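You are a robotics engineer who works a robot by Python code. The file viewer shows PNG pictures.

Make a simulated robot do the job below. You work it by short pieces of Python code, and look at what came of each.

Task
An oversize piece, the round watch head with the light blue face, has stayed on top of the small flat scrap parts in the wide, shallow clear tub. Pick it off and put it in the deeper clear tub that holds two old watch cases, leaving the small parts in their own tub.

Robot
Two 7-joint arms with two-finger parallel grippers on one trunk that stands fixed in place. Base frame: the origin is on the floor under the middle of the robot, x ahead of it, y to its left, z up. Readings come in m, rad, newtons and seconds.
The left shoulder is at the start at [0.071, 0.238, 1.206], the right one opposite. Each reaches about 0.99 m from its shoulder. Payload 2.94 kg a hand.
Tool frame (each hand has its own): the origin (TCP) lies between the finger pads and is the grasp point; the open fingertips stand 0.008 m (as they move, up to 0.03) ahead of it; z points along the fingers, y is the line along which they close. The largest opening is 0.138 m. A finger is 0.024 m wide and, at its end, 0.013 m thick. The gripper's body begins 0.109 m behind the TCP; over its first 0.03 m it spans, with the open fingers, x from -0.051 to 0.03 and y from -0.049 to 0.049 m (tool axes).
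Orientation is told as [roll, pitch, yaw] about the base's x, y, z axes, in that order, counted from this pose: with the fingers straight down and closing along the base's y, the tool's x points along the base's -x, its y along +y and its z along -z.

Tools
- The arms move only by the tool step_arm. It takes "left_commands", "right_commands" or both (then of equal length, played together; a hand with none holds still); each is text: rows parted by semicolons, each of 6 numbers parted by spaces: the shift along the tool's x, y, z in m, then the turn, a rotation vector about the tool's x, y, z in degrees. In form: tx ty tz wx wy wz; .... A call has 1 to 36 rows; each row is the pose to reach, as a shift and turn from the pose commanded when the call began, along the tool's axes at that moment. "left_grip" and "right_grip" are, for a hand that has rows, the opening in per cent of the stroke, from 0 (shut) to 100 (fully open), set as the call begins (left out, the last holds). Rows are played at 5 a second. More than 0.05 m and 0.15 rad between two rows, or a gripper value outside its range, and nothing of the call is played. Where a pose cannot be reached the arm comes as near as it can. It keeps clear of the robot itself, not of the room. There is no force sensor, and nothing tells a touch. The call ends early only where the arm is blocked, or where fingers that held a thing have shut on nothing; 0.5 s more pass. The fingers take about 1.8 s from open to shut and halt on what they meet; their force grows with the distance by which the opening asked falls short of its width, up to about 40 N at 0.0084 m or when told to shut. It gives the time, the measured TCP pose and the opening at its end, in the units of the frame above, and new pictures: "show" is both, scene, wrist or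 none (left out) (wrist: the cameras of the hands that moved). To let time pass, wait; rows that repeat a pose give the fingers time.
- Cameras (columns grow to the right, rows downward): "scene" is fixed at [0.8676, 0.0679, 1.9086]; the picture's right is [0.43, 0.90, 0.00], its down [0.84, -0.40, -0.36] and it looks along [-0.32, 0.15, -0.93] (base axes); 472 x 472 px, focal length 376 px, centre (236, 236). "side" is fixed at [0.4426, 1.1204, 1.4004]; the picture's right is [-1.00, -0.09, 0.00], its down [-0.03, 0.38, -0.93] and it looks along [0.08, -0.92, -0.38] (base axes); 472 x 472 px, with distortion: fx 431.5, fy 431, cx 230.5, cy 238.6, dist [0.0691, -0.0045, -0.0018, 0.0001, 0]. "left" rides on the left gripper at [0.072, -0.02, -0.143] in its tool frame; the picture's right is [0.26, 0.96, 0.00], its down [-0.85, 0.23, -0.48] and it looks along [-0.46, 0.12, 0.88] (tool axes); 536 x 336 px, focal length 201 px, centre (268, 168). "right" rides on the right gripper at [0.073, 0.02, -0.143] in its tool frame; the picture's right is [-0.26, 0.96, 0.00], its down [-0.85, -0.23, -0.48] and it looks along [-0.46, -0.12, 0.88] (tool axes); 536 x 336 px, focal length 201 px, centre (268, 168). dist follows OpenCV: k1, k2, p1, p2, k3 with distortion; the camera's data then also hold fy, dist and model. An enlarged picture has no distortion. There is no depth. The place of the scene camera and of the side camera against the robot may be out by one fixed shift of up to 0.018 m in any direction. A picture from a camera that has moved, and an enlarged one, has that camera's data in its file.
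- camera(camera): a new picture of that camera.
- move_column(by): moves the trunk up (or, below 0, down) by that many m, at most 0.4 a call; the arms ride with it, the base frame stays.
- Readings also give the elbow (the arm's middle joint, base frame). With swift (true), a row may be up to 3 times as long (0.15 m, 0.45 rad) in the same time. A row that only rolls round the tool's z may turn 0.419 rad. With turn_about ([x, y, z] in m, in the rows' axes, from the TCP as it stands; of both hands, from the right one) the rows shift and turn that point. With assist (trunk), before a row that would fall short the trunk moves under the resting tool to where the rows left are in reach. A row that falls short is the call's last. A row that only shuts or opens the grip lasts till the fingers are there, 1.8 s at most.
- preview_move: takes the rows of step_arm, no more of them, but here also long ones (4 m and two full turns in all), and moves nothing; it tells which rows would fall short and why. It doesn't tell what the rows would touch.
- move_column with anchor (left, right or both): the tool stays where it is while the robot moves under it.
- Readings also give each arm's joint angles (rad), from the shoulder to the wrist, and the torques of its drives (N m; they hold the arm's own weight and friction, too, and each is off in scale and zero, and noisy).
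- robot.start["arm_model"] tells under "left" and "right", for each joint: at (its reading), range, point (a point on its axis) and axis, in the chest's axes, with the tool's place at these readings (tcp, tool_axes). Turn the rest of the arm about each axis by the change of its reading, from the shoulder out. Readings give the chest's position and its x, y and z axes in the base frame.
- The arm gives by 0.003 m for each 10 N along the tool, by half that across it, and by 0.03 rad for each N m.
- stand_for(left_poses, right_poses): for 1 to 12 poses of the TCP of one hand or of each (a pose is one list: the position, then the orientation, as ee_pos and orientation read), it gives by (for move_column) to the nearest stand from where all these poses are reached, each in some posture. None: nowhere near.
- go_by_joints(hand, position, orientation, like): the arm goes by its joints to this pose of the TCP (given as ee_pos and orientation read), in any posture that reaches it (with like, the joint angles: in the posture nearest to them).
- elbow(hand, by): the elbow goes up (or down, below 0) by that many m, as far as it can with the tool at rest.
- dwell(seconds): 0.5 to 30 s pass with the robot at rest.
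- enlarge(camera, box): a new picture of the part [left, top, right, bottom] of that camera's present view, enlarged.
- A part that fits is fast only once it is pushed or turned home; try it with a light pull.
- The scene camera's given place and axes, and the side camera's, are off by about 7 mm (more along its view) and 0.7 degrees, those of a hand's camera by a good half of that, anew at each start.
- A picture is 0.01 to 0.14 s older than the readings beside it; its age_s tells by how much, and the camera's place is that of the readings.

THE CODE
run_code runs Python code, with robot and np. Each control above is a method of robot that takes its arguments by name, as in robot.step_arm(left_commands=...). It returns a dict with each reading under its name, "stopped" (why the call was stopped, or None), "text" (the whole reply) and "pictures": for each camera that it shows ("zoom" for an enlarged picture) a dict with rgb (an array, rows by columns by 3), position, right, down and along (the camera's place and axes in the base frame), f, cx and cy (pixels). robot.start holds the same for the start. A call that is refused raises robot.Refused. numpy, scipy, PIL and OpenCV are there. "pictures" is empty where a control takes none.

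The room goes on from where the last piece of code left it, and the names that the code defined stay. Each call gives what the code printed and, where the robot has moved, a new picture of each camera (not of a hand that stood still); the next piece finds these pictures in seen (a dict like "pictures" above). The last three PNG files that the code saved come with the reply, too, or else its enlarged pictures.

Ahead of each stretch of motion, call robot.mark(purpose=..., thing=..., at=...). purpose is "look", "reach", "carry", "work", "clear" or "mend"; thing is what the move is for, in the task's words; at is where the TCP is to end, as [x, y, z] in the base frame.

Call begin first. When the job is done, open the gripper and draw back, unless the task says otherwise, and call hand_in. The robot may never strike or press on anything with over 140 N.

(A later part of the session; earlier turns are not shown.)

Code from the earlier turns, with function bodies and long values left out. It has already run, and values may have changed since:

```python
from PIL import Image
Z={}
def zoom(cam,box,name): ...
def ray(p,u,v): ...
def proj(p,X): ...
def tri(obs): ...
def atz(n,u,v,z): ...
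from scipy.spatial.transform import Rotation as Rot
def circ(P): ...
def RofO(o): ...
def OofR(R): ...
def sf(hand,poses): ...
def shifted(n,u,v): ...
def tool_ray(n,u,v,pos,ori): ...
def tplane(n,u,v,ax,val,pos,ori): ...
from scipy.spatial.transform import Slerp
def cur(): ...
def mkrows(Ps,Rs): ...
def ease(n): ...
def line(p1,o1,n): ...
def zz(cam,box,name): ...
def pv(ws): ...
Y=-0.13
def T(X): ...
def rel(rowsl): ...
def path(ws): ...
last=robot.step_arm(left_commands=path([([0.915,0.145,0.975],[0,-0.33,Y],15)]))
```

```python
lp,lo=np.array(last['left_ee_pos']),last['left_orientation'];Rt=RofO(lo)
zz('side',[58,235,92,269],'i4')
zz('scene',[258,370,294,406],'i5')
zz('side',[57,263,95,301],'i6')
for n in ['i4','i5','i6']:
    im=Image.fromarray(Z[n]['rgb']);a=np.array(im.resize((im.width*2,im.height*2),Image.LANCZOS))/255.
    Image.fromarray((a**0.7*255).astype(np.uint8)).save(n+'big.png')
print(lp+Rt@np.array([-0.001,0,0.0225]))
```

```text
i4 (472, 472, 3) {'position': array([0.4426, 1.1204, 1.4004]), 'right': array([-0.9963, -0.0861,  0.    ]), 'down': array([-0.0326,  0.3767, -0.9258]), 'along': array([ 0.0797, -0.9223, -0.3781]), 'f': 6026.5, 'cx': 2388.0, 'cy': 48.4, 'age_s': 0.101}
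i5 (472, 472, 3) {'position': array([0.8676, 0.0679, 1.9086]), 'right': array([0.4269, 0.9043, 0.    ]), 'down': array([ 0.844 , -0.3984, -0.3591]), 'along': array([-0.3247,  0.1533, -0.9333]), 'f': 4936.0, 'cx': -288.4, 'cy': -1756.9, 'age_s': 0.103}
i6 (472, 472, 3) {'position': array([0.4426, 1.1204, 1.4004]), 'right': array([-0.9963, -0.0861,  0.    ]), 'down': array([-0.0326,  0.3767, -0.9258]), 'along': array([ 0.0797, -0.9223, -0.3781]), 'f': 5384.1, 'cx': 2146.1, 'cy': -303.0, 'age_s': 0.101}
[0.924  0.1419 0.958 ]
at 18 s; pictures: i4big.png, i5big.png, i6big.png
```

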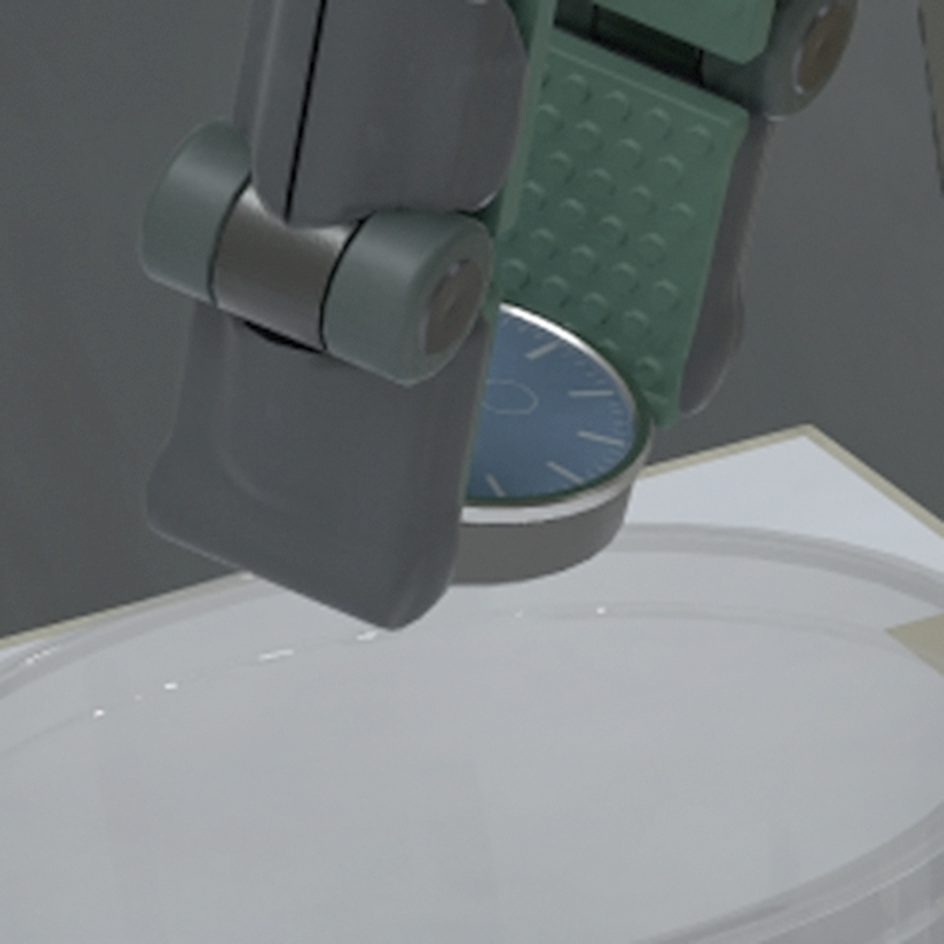

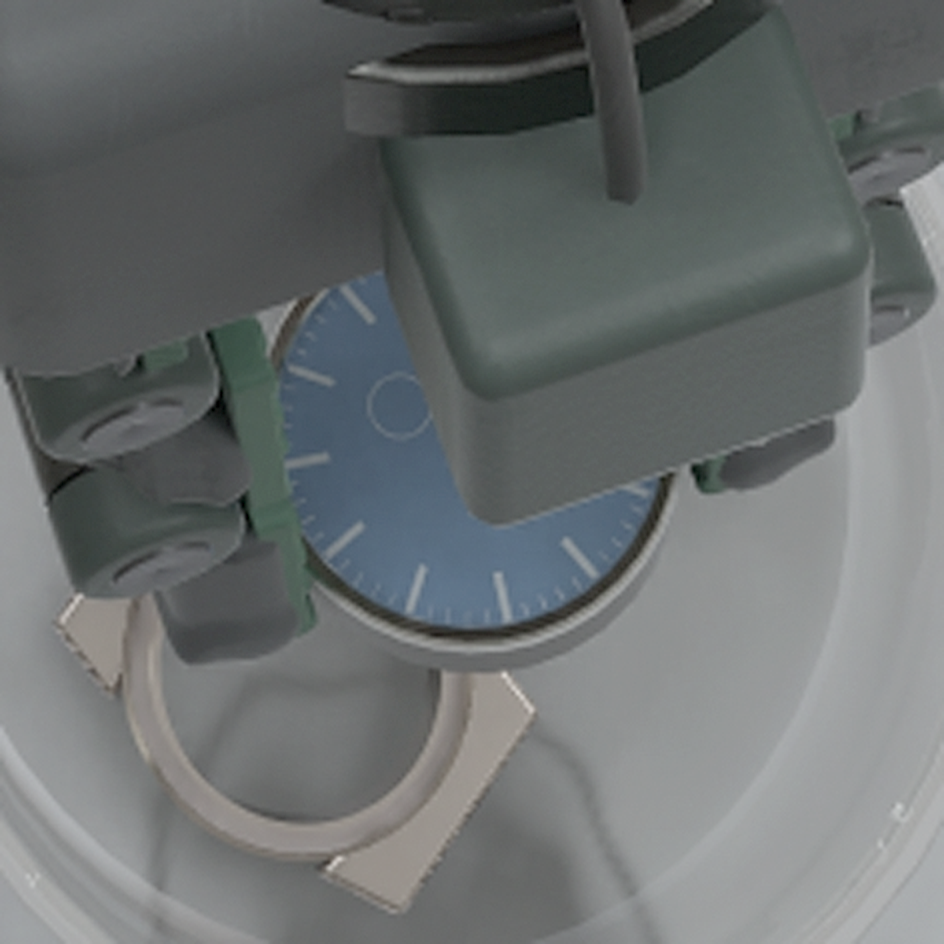

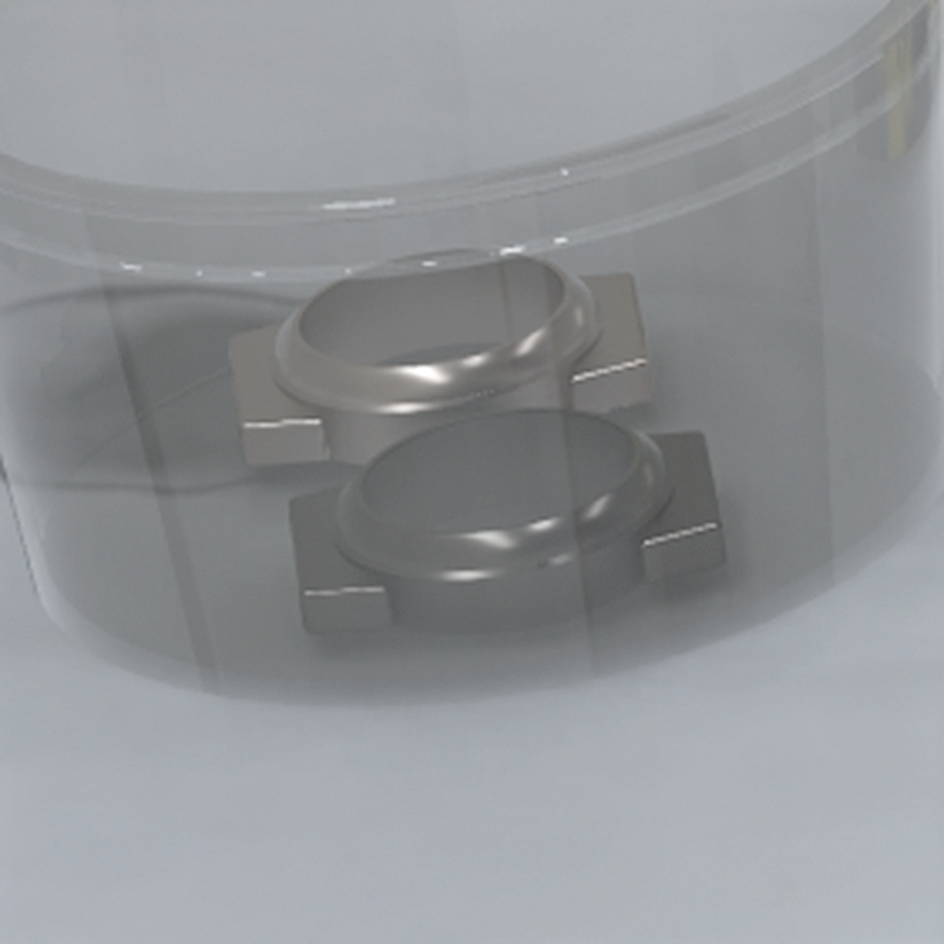

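```python
sub=tplane('i1',253,194,2,0.016,lp,lo)-tplane('i1',264.5,209,2,0.016,lp,lo);print(sub)
Dc=lp+Rt@np.array([-0.001,0,0.0225]);D=Dc+Rt@sub
offs={'side':shifted('i4',254,198.5),'scene':shifted('i5',200,203),'hand':shifted('i1',253,194)};print(offs)
for n,c in [('i6','side'),('d2','side'),('i2','side'),('s2','scene')]:
    p=dict(Z[n]);p['position']=p['position']+offs[c];Z[n+'c']=p
print('dial now',Dc)
print('silver',tri([('s2c',203,268),('i6c',216,155)]),tri([('s2c',203,268),('i6c',216,155),('i1c',243,104)])[0])
print('dark',tri([('s2c',253,178),('i6c',250,236)]),tri([('s2c',253,178),('i6c',250,236),('i1c',326,68)])[0])
print('rim',tri([('s2c',236,227),('d2c',227,180)]))
for z in (0.912,0.917): print(circ([atz('i1c',u,v,z) for u,v in [(133,120),(150,65),(200,22),(260,7),(330,22),(390,70),(414,135),(395,190)]])[:2])
print('watch side',tplane('i4c',245,253,1,0.019,lp,lo),tplane('i4c',235,292,1,0.019,lp,lo))
print('knuckle',tplane('i5c',25,250,2,-0.008,lp,lo),tplane('i5c',42,297,2,-0.008,lp,lo),tplane('i5c',467,148,2,-0.008,lp,lo))
```

```text
[ 0.0042 -0.0051  0.    ]
{'side': array([-0.0029, -0.0024,  0.0021]), 'scene': array([ 0.0052, -0.0053, -0.0002]), 'hand': array([-0.0002,  0.002 , -0.0003])}
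dial now [0.924  0.1419 0.958 ]
silver (array([0.9407, 0.1246, 0.8745]), [array([-0.0006, -0.0003, -0.0001]), array([0.0006, 0.0003, 0.0001])]) [0.94   0.1248 0.8737]
dark (array([0.9178, 0.1607, 0.875 ]), [array([-0.0006, -0.0003, -0.0001]), array([0.0006, 0.0003, 0.0001])]) [0.9167 0.1606 0.8737]
rim (array([0.9292, 0.1411, 0.9207]), [array([-0.0002, -0.0001, -0.    ]), array([0.0002, 0.0001, 0.    ])])
(array([0.9327, 0.1412]), np.float64(0.057917149763830285))
(array([0.929 , 0.1412]), np.float64(0.05628048325523933))
watch side [0.0149 0.019  0.0177] [0.0145 0.019  0.0263]
knuckle [-0.0038 -0.0391 -0.008 ] [-0.0121 -0.0389 -0.008 ] [-0.0118  0.0392 -0.008 ]
at 18 s; pictures: none, as the robot has not moved
```

```python
rows=path([(lp+np.array([0.011,-0.0015,-0.0675]),lo,8)])
t=robot.preview_move(left_commands=rows)['text'];print(t)
if t.startswith('every'):
    robot.mark(purpose='carry',thing='round watch head with the light blue face',at=[0.927,0.1415,0.911])
    last=robot.step_arm(left_commands=rows)
    print(last['text'])
    zz('left',[180,85,355,225],'j1')
    zz('side',[45,240,103,298],'j2')
    zz('scene',[240,352,310,422],'j3')
```

```text
every row is in reach
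t: 21.5
left_ee_pos: [0.9257, 0.1411, 0.9112]
left_orientation: [-0.005, -0.331, -0.134]
left_width: 0.0366
left_joint angles: [1.991, 0.08, 1.34, 0.71, 2.108, 1.655, 2.726]
left_joint torques: [31.02, 9.29, -5.06, 4.58, 1.27, -0.38, 0.16]
left_elbow: [0.5073, 0.1438, 1.0268]
right_ee_pos: [0.5109, -0.0133, 1.0406]
right_orientation: [-0.001, 0.0, 0.002]
right_width: 0.138
right_joint angles: [2.135, 0.778, -0.974, 1.524, -1.19, 2.009, -1.775]
right_joint torques: [22.81, 9.1, 9.36, -2.4, 0.88, -0.22, 0.15]
right_elbow: [0.4825, -0.3209, 1.138]
left joints allow a turn about the tool's z of: [5.934, -0.175]
trunk travel left (down, up): [-0.145, 0.589]
chest position: [0.1009, 0.0012, 0.9734]
chest axes: [[0.9598, 0.0, -0.2805], [0.0, 1.0, 0.0001], [0.2805, -0.0001, 0.9598]]
j1 (336, 536, 3) {'position': array([0.8111, 0.1386, 1.0233]), 'right': array([-0.1173,  0.9891, -0.0897]), 'down': array([0.6738, 0.1456, 0.7245]), 'along': array([ 0.7295,  0.0245, -0.6835]), 'f': 481.7, 'cx': 269.2, 'cy': 199.2, 'age_s': 0.082}
j2 (472, 472, 3) {'position': array([0.4426, 1.1204, 1.4004]), 'right': array([-0.9963, -0.0861,  0.    ]), 'down': array([-0.0326,  0.3767, -0.9258]), 'along': array([ 0.0797, -0.9223, -0.3781]), 'f': 3531.6, 'cx': 1504.0, 'cy': -12.0, 'age_s': 0.095}
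j3 (472, 472, 3) {'position': array([0.8676, 0.0679, 1.9086]), 'right': array([0.4269, 0.9043, 0.    ]), 'down': array([ 0.844 , -0.3984, -0.3591]), 'along': array([-0.3247,  0.1533, -0.9333]), 'f': 2538.5, 'cx': -27.0, 'cy': -782.2, 'age_s': 0.097}
at 22 s; pictures: scene, left, side, j1.png, j2.png, j3.png
```

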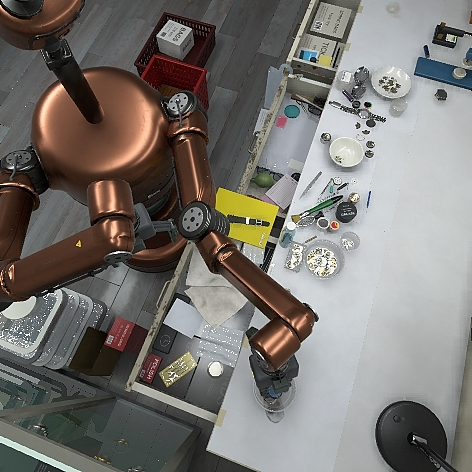

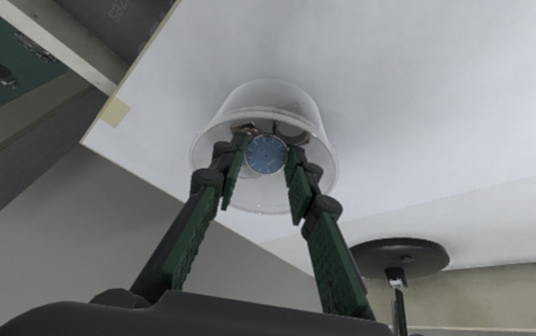

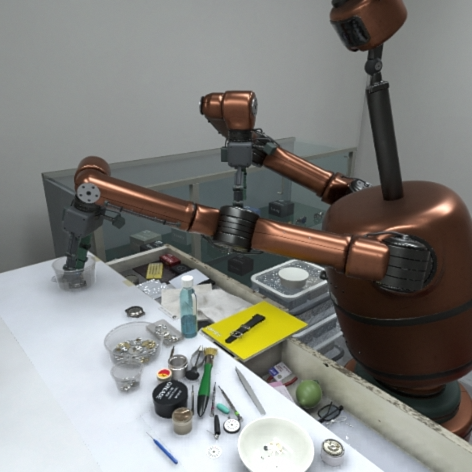

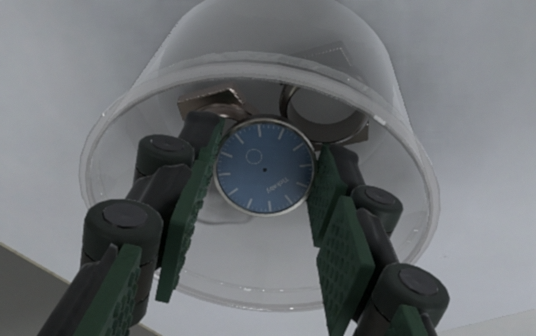

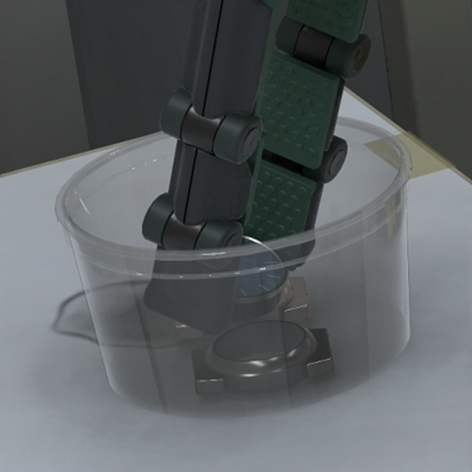

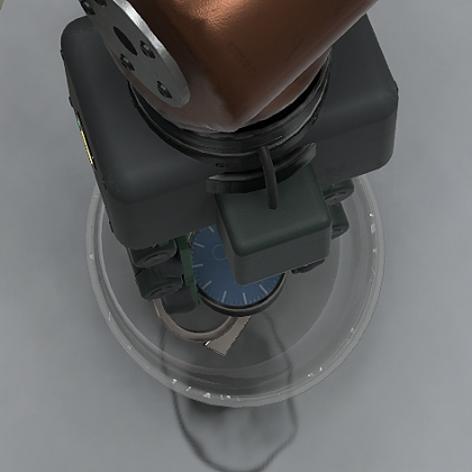

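```python
robot.mark(purpose='clear',thing='round watch head with the light blue face',at=[0.88,0.15,1.04])
last=robot.step_arm(left_commands='0 0 0 0 0 0',left_grip=31)
print(last['text'])
zz('left',[180,85,355,225],'k1')
zz('side',[45,240,103,298],'k2')
zz('scene',[240,352,310,422],'k3')
```

```text
t: 22.1
left_ee_pos: [0.9269, 0.1422, 0.91]
left_orientation: [-0.005, -0.33, -0.133]
left_width: 0.0427
left_joint angles: [1.991, 0.084, 1.342, 0.703, 2.107, 1.653, 2.73]
left_joint torques: [31.73, 9.88, -5.01, 3.95, 1.32, -0.45, 0.05]
left_elbow: [0.5098, 0.1481, 1.0286]
right_ee_pos: [0.511, -0.0131, 1.0406]
right_orientation: [-0.001, 0.0, 0.002]
right_width: 0.138
right_joint angles: [2.135, 0.778, -0.974, 1.524, -1.19, 2.009, -1.775]
right_joint torques: [22.79, 8.98, 10.02, -3.66, 0.94, 0.0, 0.21]
right_elbow: [0.4825, -0.3209, 1.138]
left joints allow a turn about the tool's z of: [5.934, -0.175]
trunk travel left (down, up): [-0.145, 0.589]
chest position: [0.101, 0.0013, 0.9734]
chest axes: [[0.9598, 0.0, -0.2806], [0.0, 1.0, 0.0], [0.2806, 0.0, 0.9598]]
k1 (336, 536, 3) {'position': array([0.8115, 0.1378, 1.0218]), 'right': array([-0.1167,  0.9893, -0.0876]), 'down': array([0.6744, 0.1437, 0.7242]), 'along': array([ 0.7291,  0.0254, -0.6839]), 'f': 481.7, 'cx': 269.2, 'cy': 199.2, 'age_s': 0.099}
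k2 (472, 472, 3) {'position': array([0.4426, 1.1204, 1.4004]), 'right': array([-0.9963, -0.0861,  0.    ]), 'down': array([-0.0326,  0.3767, -0.9258]), 'along': array([ 0.0797, -0.9223, -0.3781]), 'f': 3531.6, 'cx': 1504.0, 'cy': -12.0, 'age_s': 0.079}
k3 (472, 472, 3) {'position': array([0.8676, 0.0679, 1.9086]), 'right': array([0.4269, 0.9043, 0.    ]), 'down': array([ 0.844 , -0.3984, -0.3591]), 'along': array([-0.3247,  0.1533, -0.9333]), 'f': 2538.5, 'cx': -27.0, 'cy': -782.2, 'age_s': 0.081}
at 22 s; pictures: scene, left, side, k1.png, k2.png, k3.png
```

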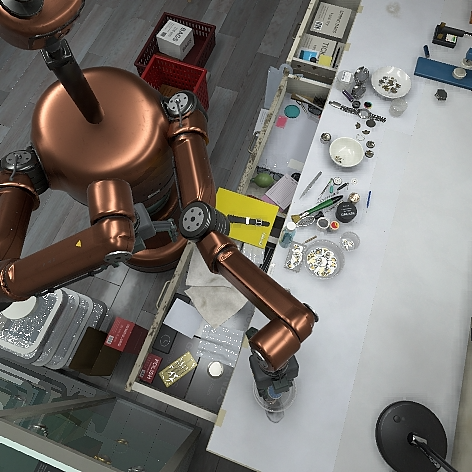

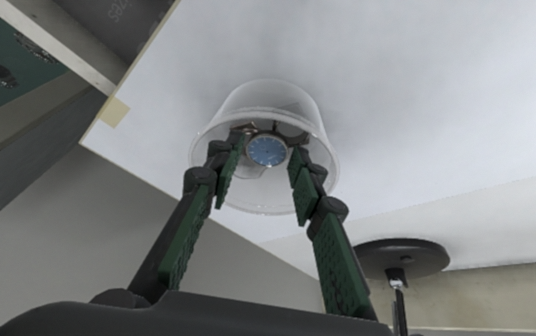

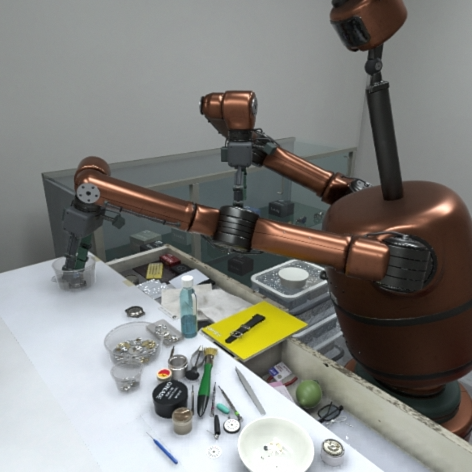

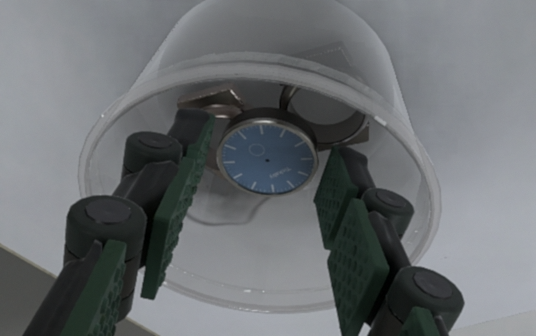

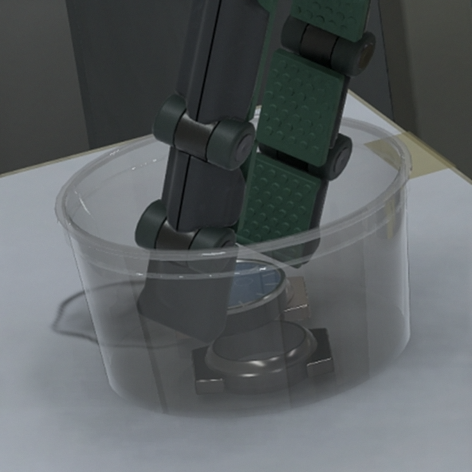

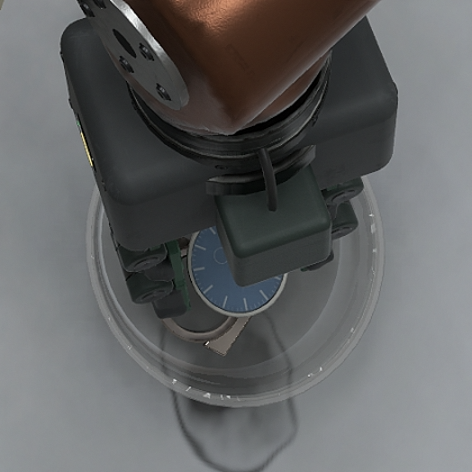

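```python
lp,lo=np.array(last['left_ee_pos']),last['left_orientation']
up=lp+np.array([-0.009,0.001,0.068]);end=np.array([0.85,0.17,1.04])
t=robot.preview_move(left_commands=path([(up,lo,6),(end,lo,7)]))['text'];print(t)
if t.startswith('every'):
    robot.mark(purpose='clear',thing='deeper clear tub',at=list(map(float,end)))
    last=robot.step_arm(left_commands=path([(up,lo,6)]))
    print(last['stopped'],last['left_ee_pos'])
    if last['stopped'] is None and last['left_ee_pos'][2]>0.968:
        last=robot.step_arm(left_commands=path([(end,lo,7)]),left_grip=100)
    print(last['text'])
    zz('scene',[280,220,360,300],'m1')
    zz('side',[35,232,115,312],'m2')
    zz('scene',[235,350,315,430],'m3')
```

```text
left hand would fall short: row 11, 12, 13 (row 11: the arm would meet the other arm; short by 0.004 m and 0.0 rad; another posture of the arm reaches the last pose; with assist the robot looks for a place from which the rows are in reach)
at 22 s; pictures: scene, side
```

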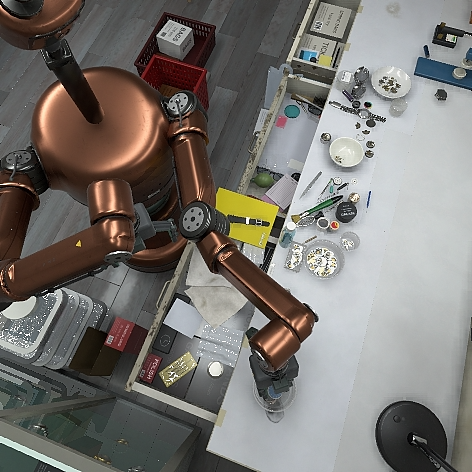

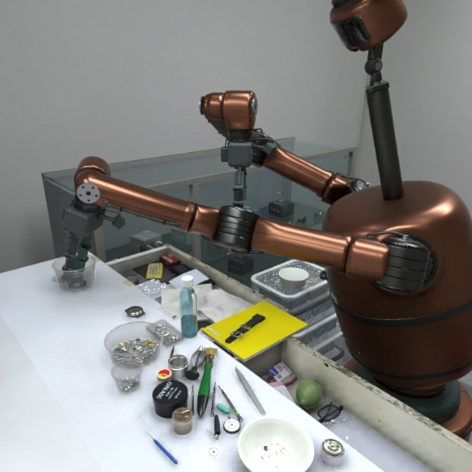

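```python
ok=None
for end in ([0.87,0.24,1.05],[0.88,0.24,1.05],[0.885,0.22,1.05]):
    t=robot.preview_move(left_commands=path([(up,lo,6),(np.array(end),lo,7)]))['text'];print(end,t)
    if t.startswith('every'): ok=np.array(end);break
if ok is not None:
    robot.mark(purpose='clear',thing='deeper clear tub',at=list(map(float,ok)))
    last=robot.step_arm(left_commands=path([(up,lo,6)]))
    print(last['stopped'],last['left_ee_pos'])
    if last['stopped'] is None and last['left_ee_pos'][2]>0.968:
        last=robot.step_arm(left_commands=path([(ok,lo,7)]),left_grip=100)
    print(last['text'])
    zz('scene',[280,220,360,300],'m1')
    zz('side',[35,232,115,312],'m2')
    zz('scene',[235,350,315,430],'m3')
```

```text
[0.87, 0.24, 1.05] every row is in reach
None [0.9187, 0.144, 0.9791]
t: 25.7
left_ee_pos: [0.8691, 0.2402, 1.0507]
left_orientation: [-0.003, -0.334, -0.131]
left_width: 0.1381
left_joint angles: [2.18, 0.168, 1.417, 0.908, 1.908, 1.862, 2.471]
left_joint torques: [28.15, 7.83, -6.02, 1.91, 1.34, -0.34, 0.07]
left_elbow: [0.4941, 0.1574, 1.1052]
right_ee_pos: [0.5108, -0.0131, 1.0408]
right_orientation: [-0.001, 0.0, 0.002]
right_width: 0.138
right_joint angles: [2.136, 0.778, -0.974, 1.524, -1.19, 2.009, -1.775]
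right_joint torques: [22.63, 8.03, 9.69, -2.86, 0.89, -0.27, 0.09]
right_elbow: [0.4825, -0.3209, 1.138]
left joints allow a turn about the tool's z of: [5.585, -0.524]
trunk travel left (down, up): [-0.145, 0.589]
chest position: [0.1009, 0.0013, 0.9731]
chest axes: [[0.9598, 0.0, -0.2808], [0.0, 1.0, 0.0], [0.2808, 0.0, 0.9598]]
m1 (472, 472, 3) {'position': array([0.8676, 0.0679, 1.9086]), 'right': array([0.4269, 0.9043, 0.    ]), 'down': array([ 0.844 , -0.3984, -0.3591]), 'along': array([-0.3247,  0.1533, -0.9333]), 'f': 2221.2, 'cx': -259.6, 'cy': 94.4, 'age_s': 0.095}
m2 (472, 472, 3) {'position': array([0.4426, 1.1204, 1.4004]), 'right': array([-0.9963, -0.0861,  0.    ]), 'down': array([-0.0326,  0.3767, -0.9258]), 'along': array([ 0.0797, -0.9223, -0.3781]), 'f': 2558.4, 'cx': 1147.8, 'cy': 38.6, 'age_s': 0.093}
m3 (472, 472, 3) {'position': array([0.8676, 0.0679, 1.9086]), 'right': array([0.4269, 0.9043, 0.    ]), 'down': array([ 0.844 , -0.3984, -0.3591]), 'along': array([-0.3247,  0.1533, -0.9333]), 'f': 2221.2, 'cx': 5.9, 'cy': -672.6, 'age_s': 0.095}
at 26 s; pictures: scene, left, side, m1.png, m2.png, m3.png
```

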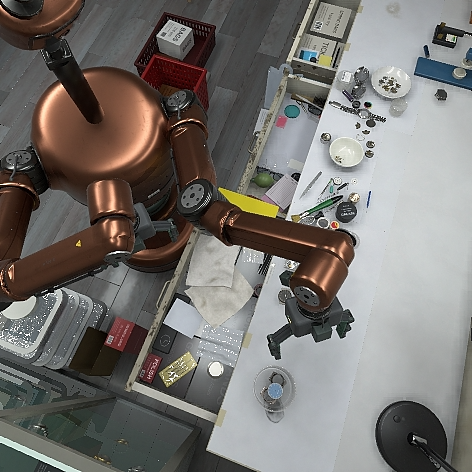

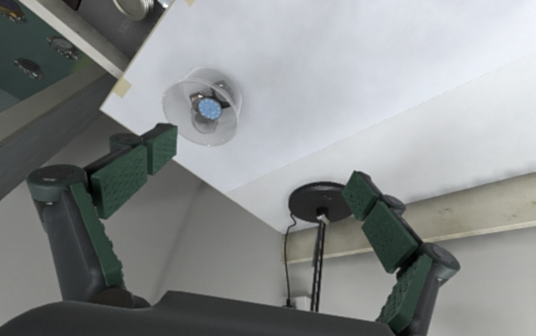

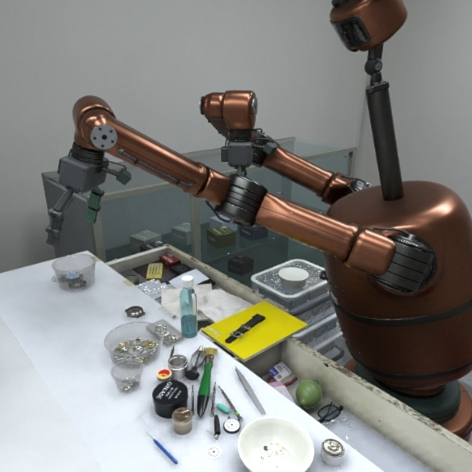

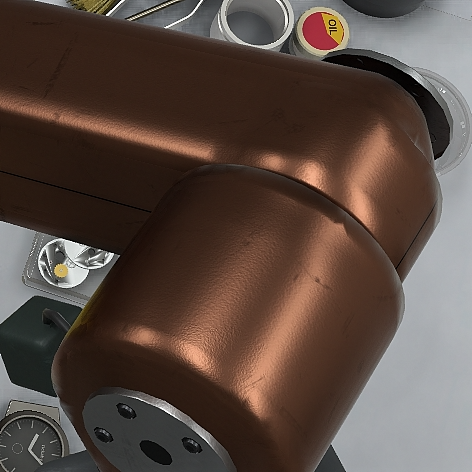

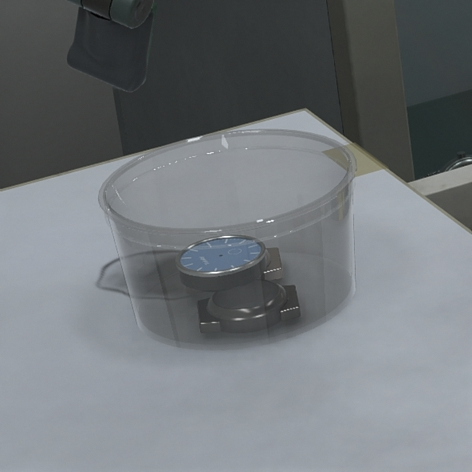

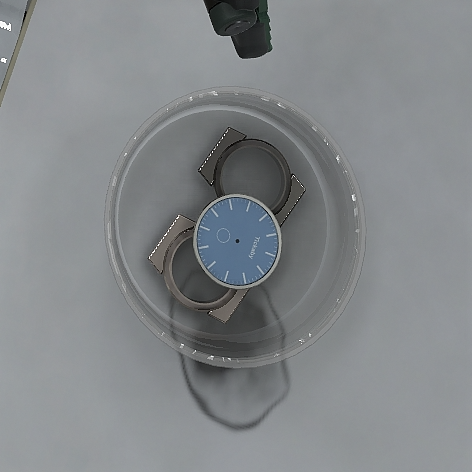

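Request:
hand_in()

```text
Handed in.
```

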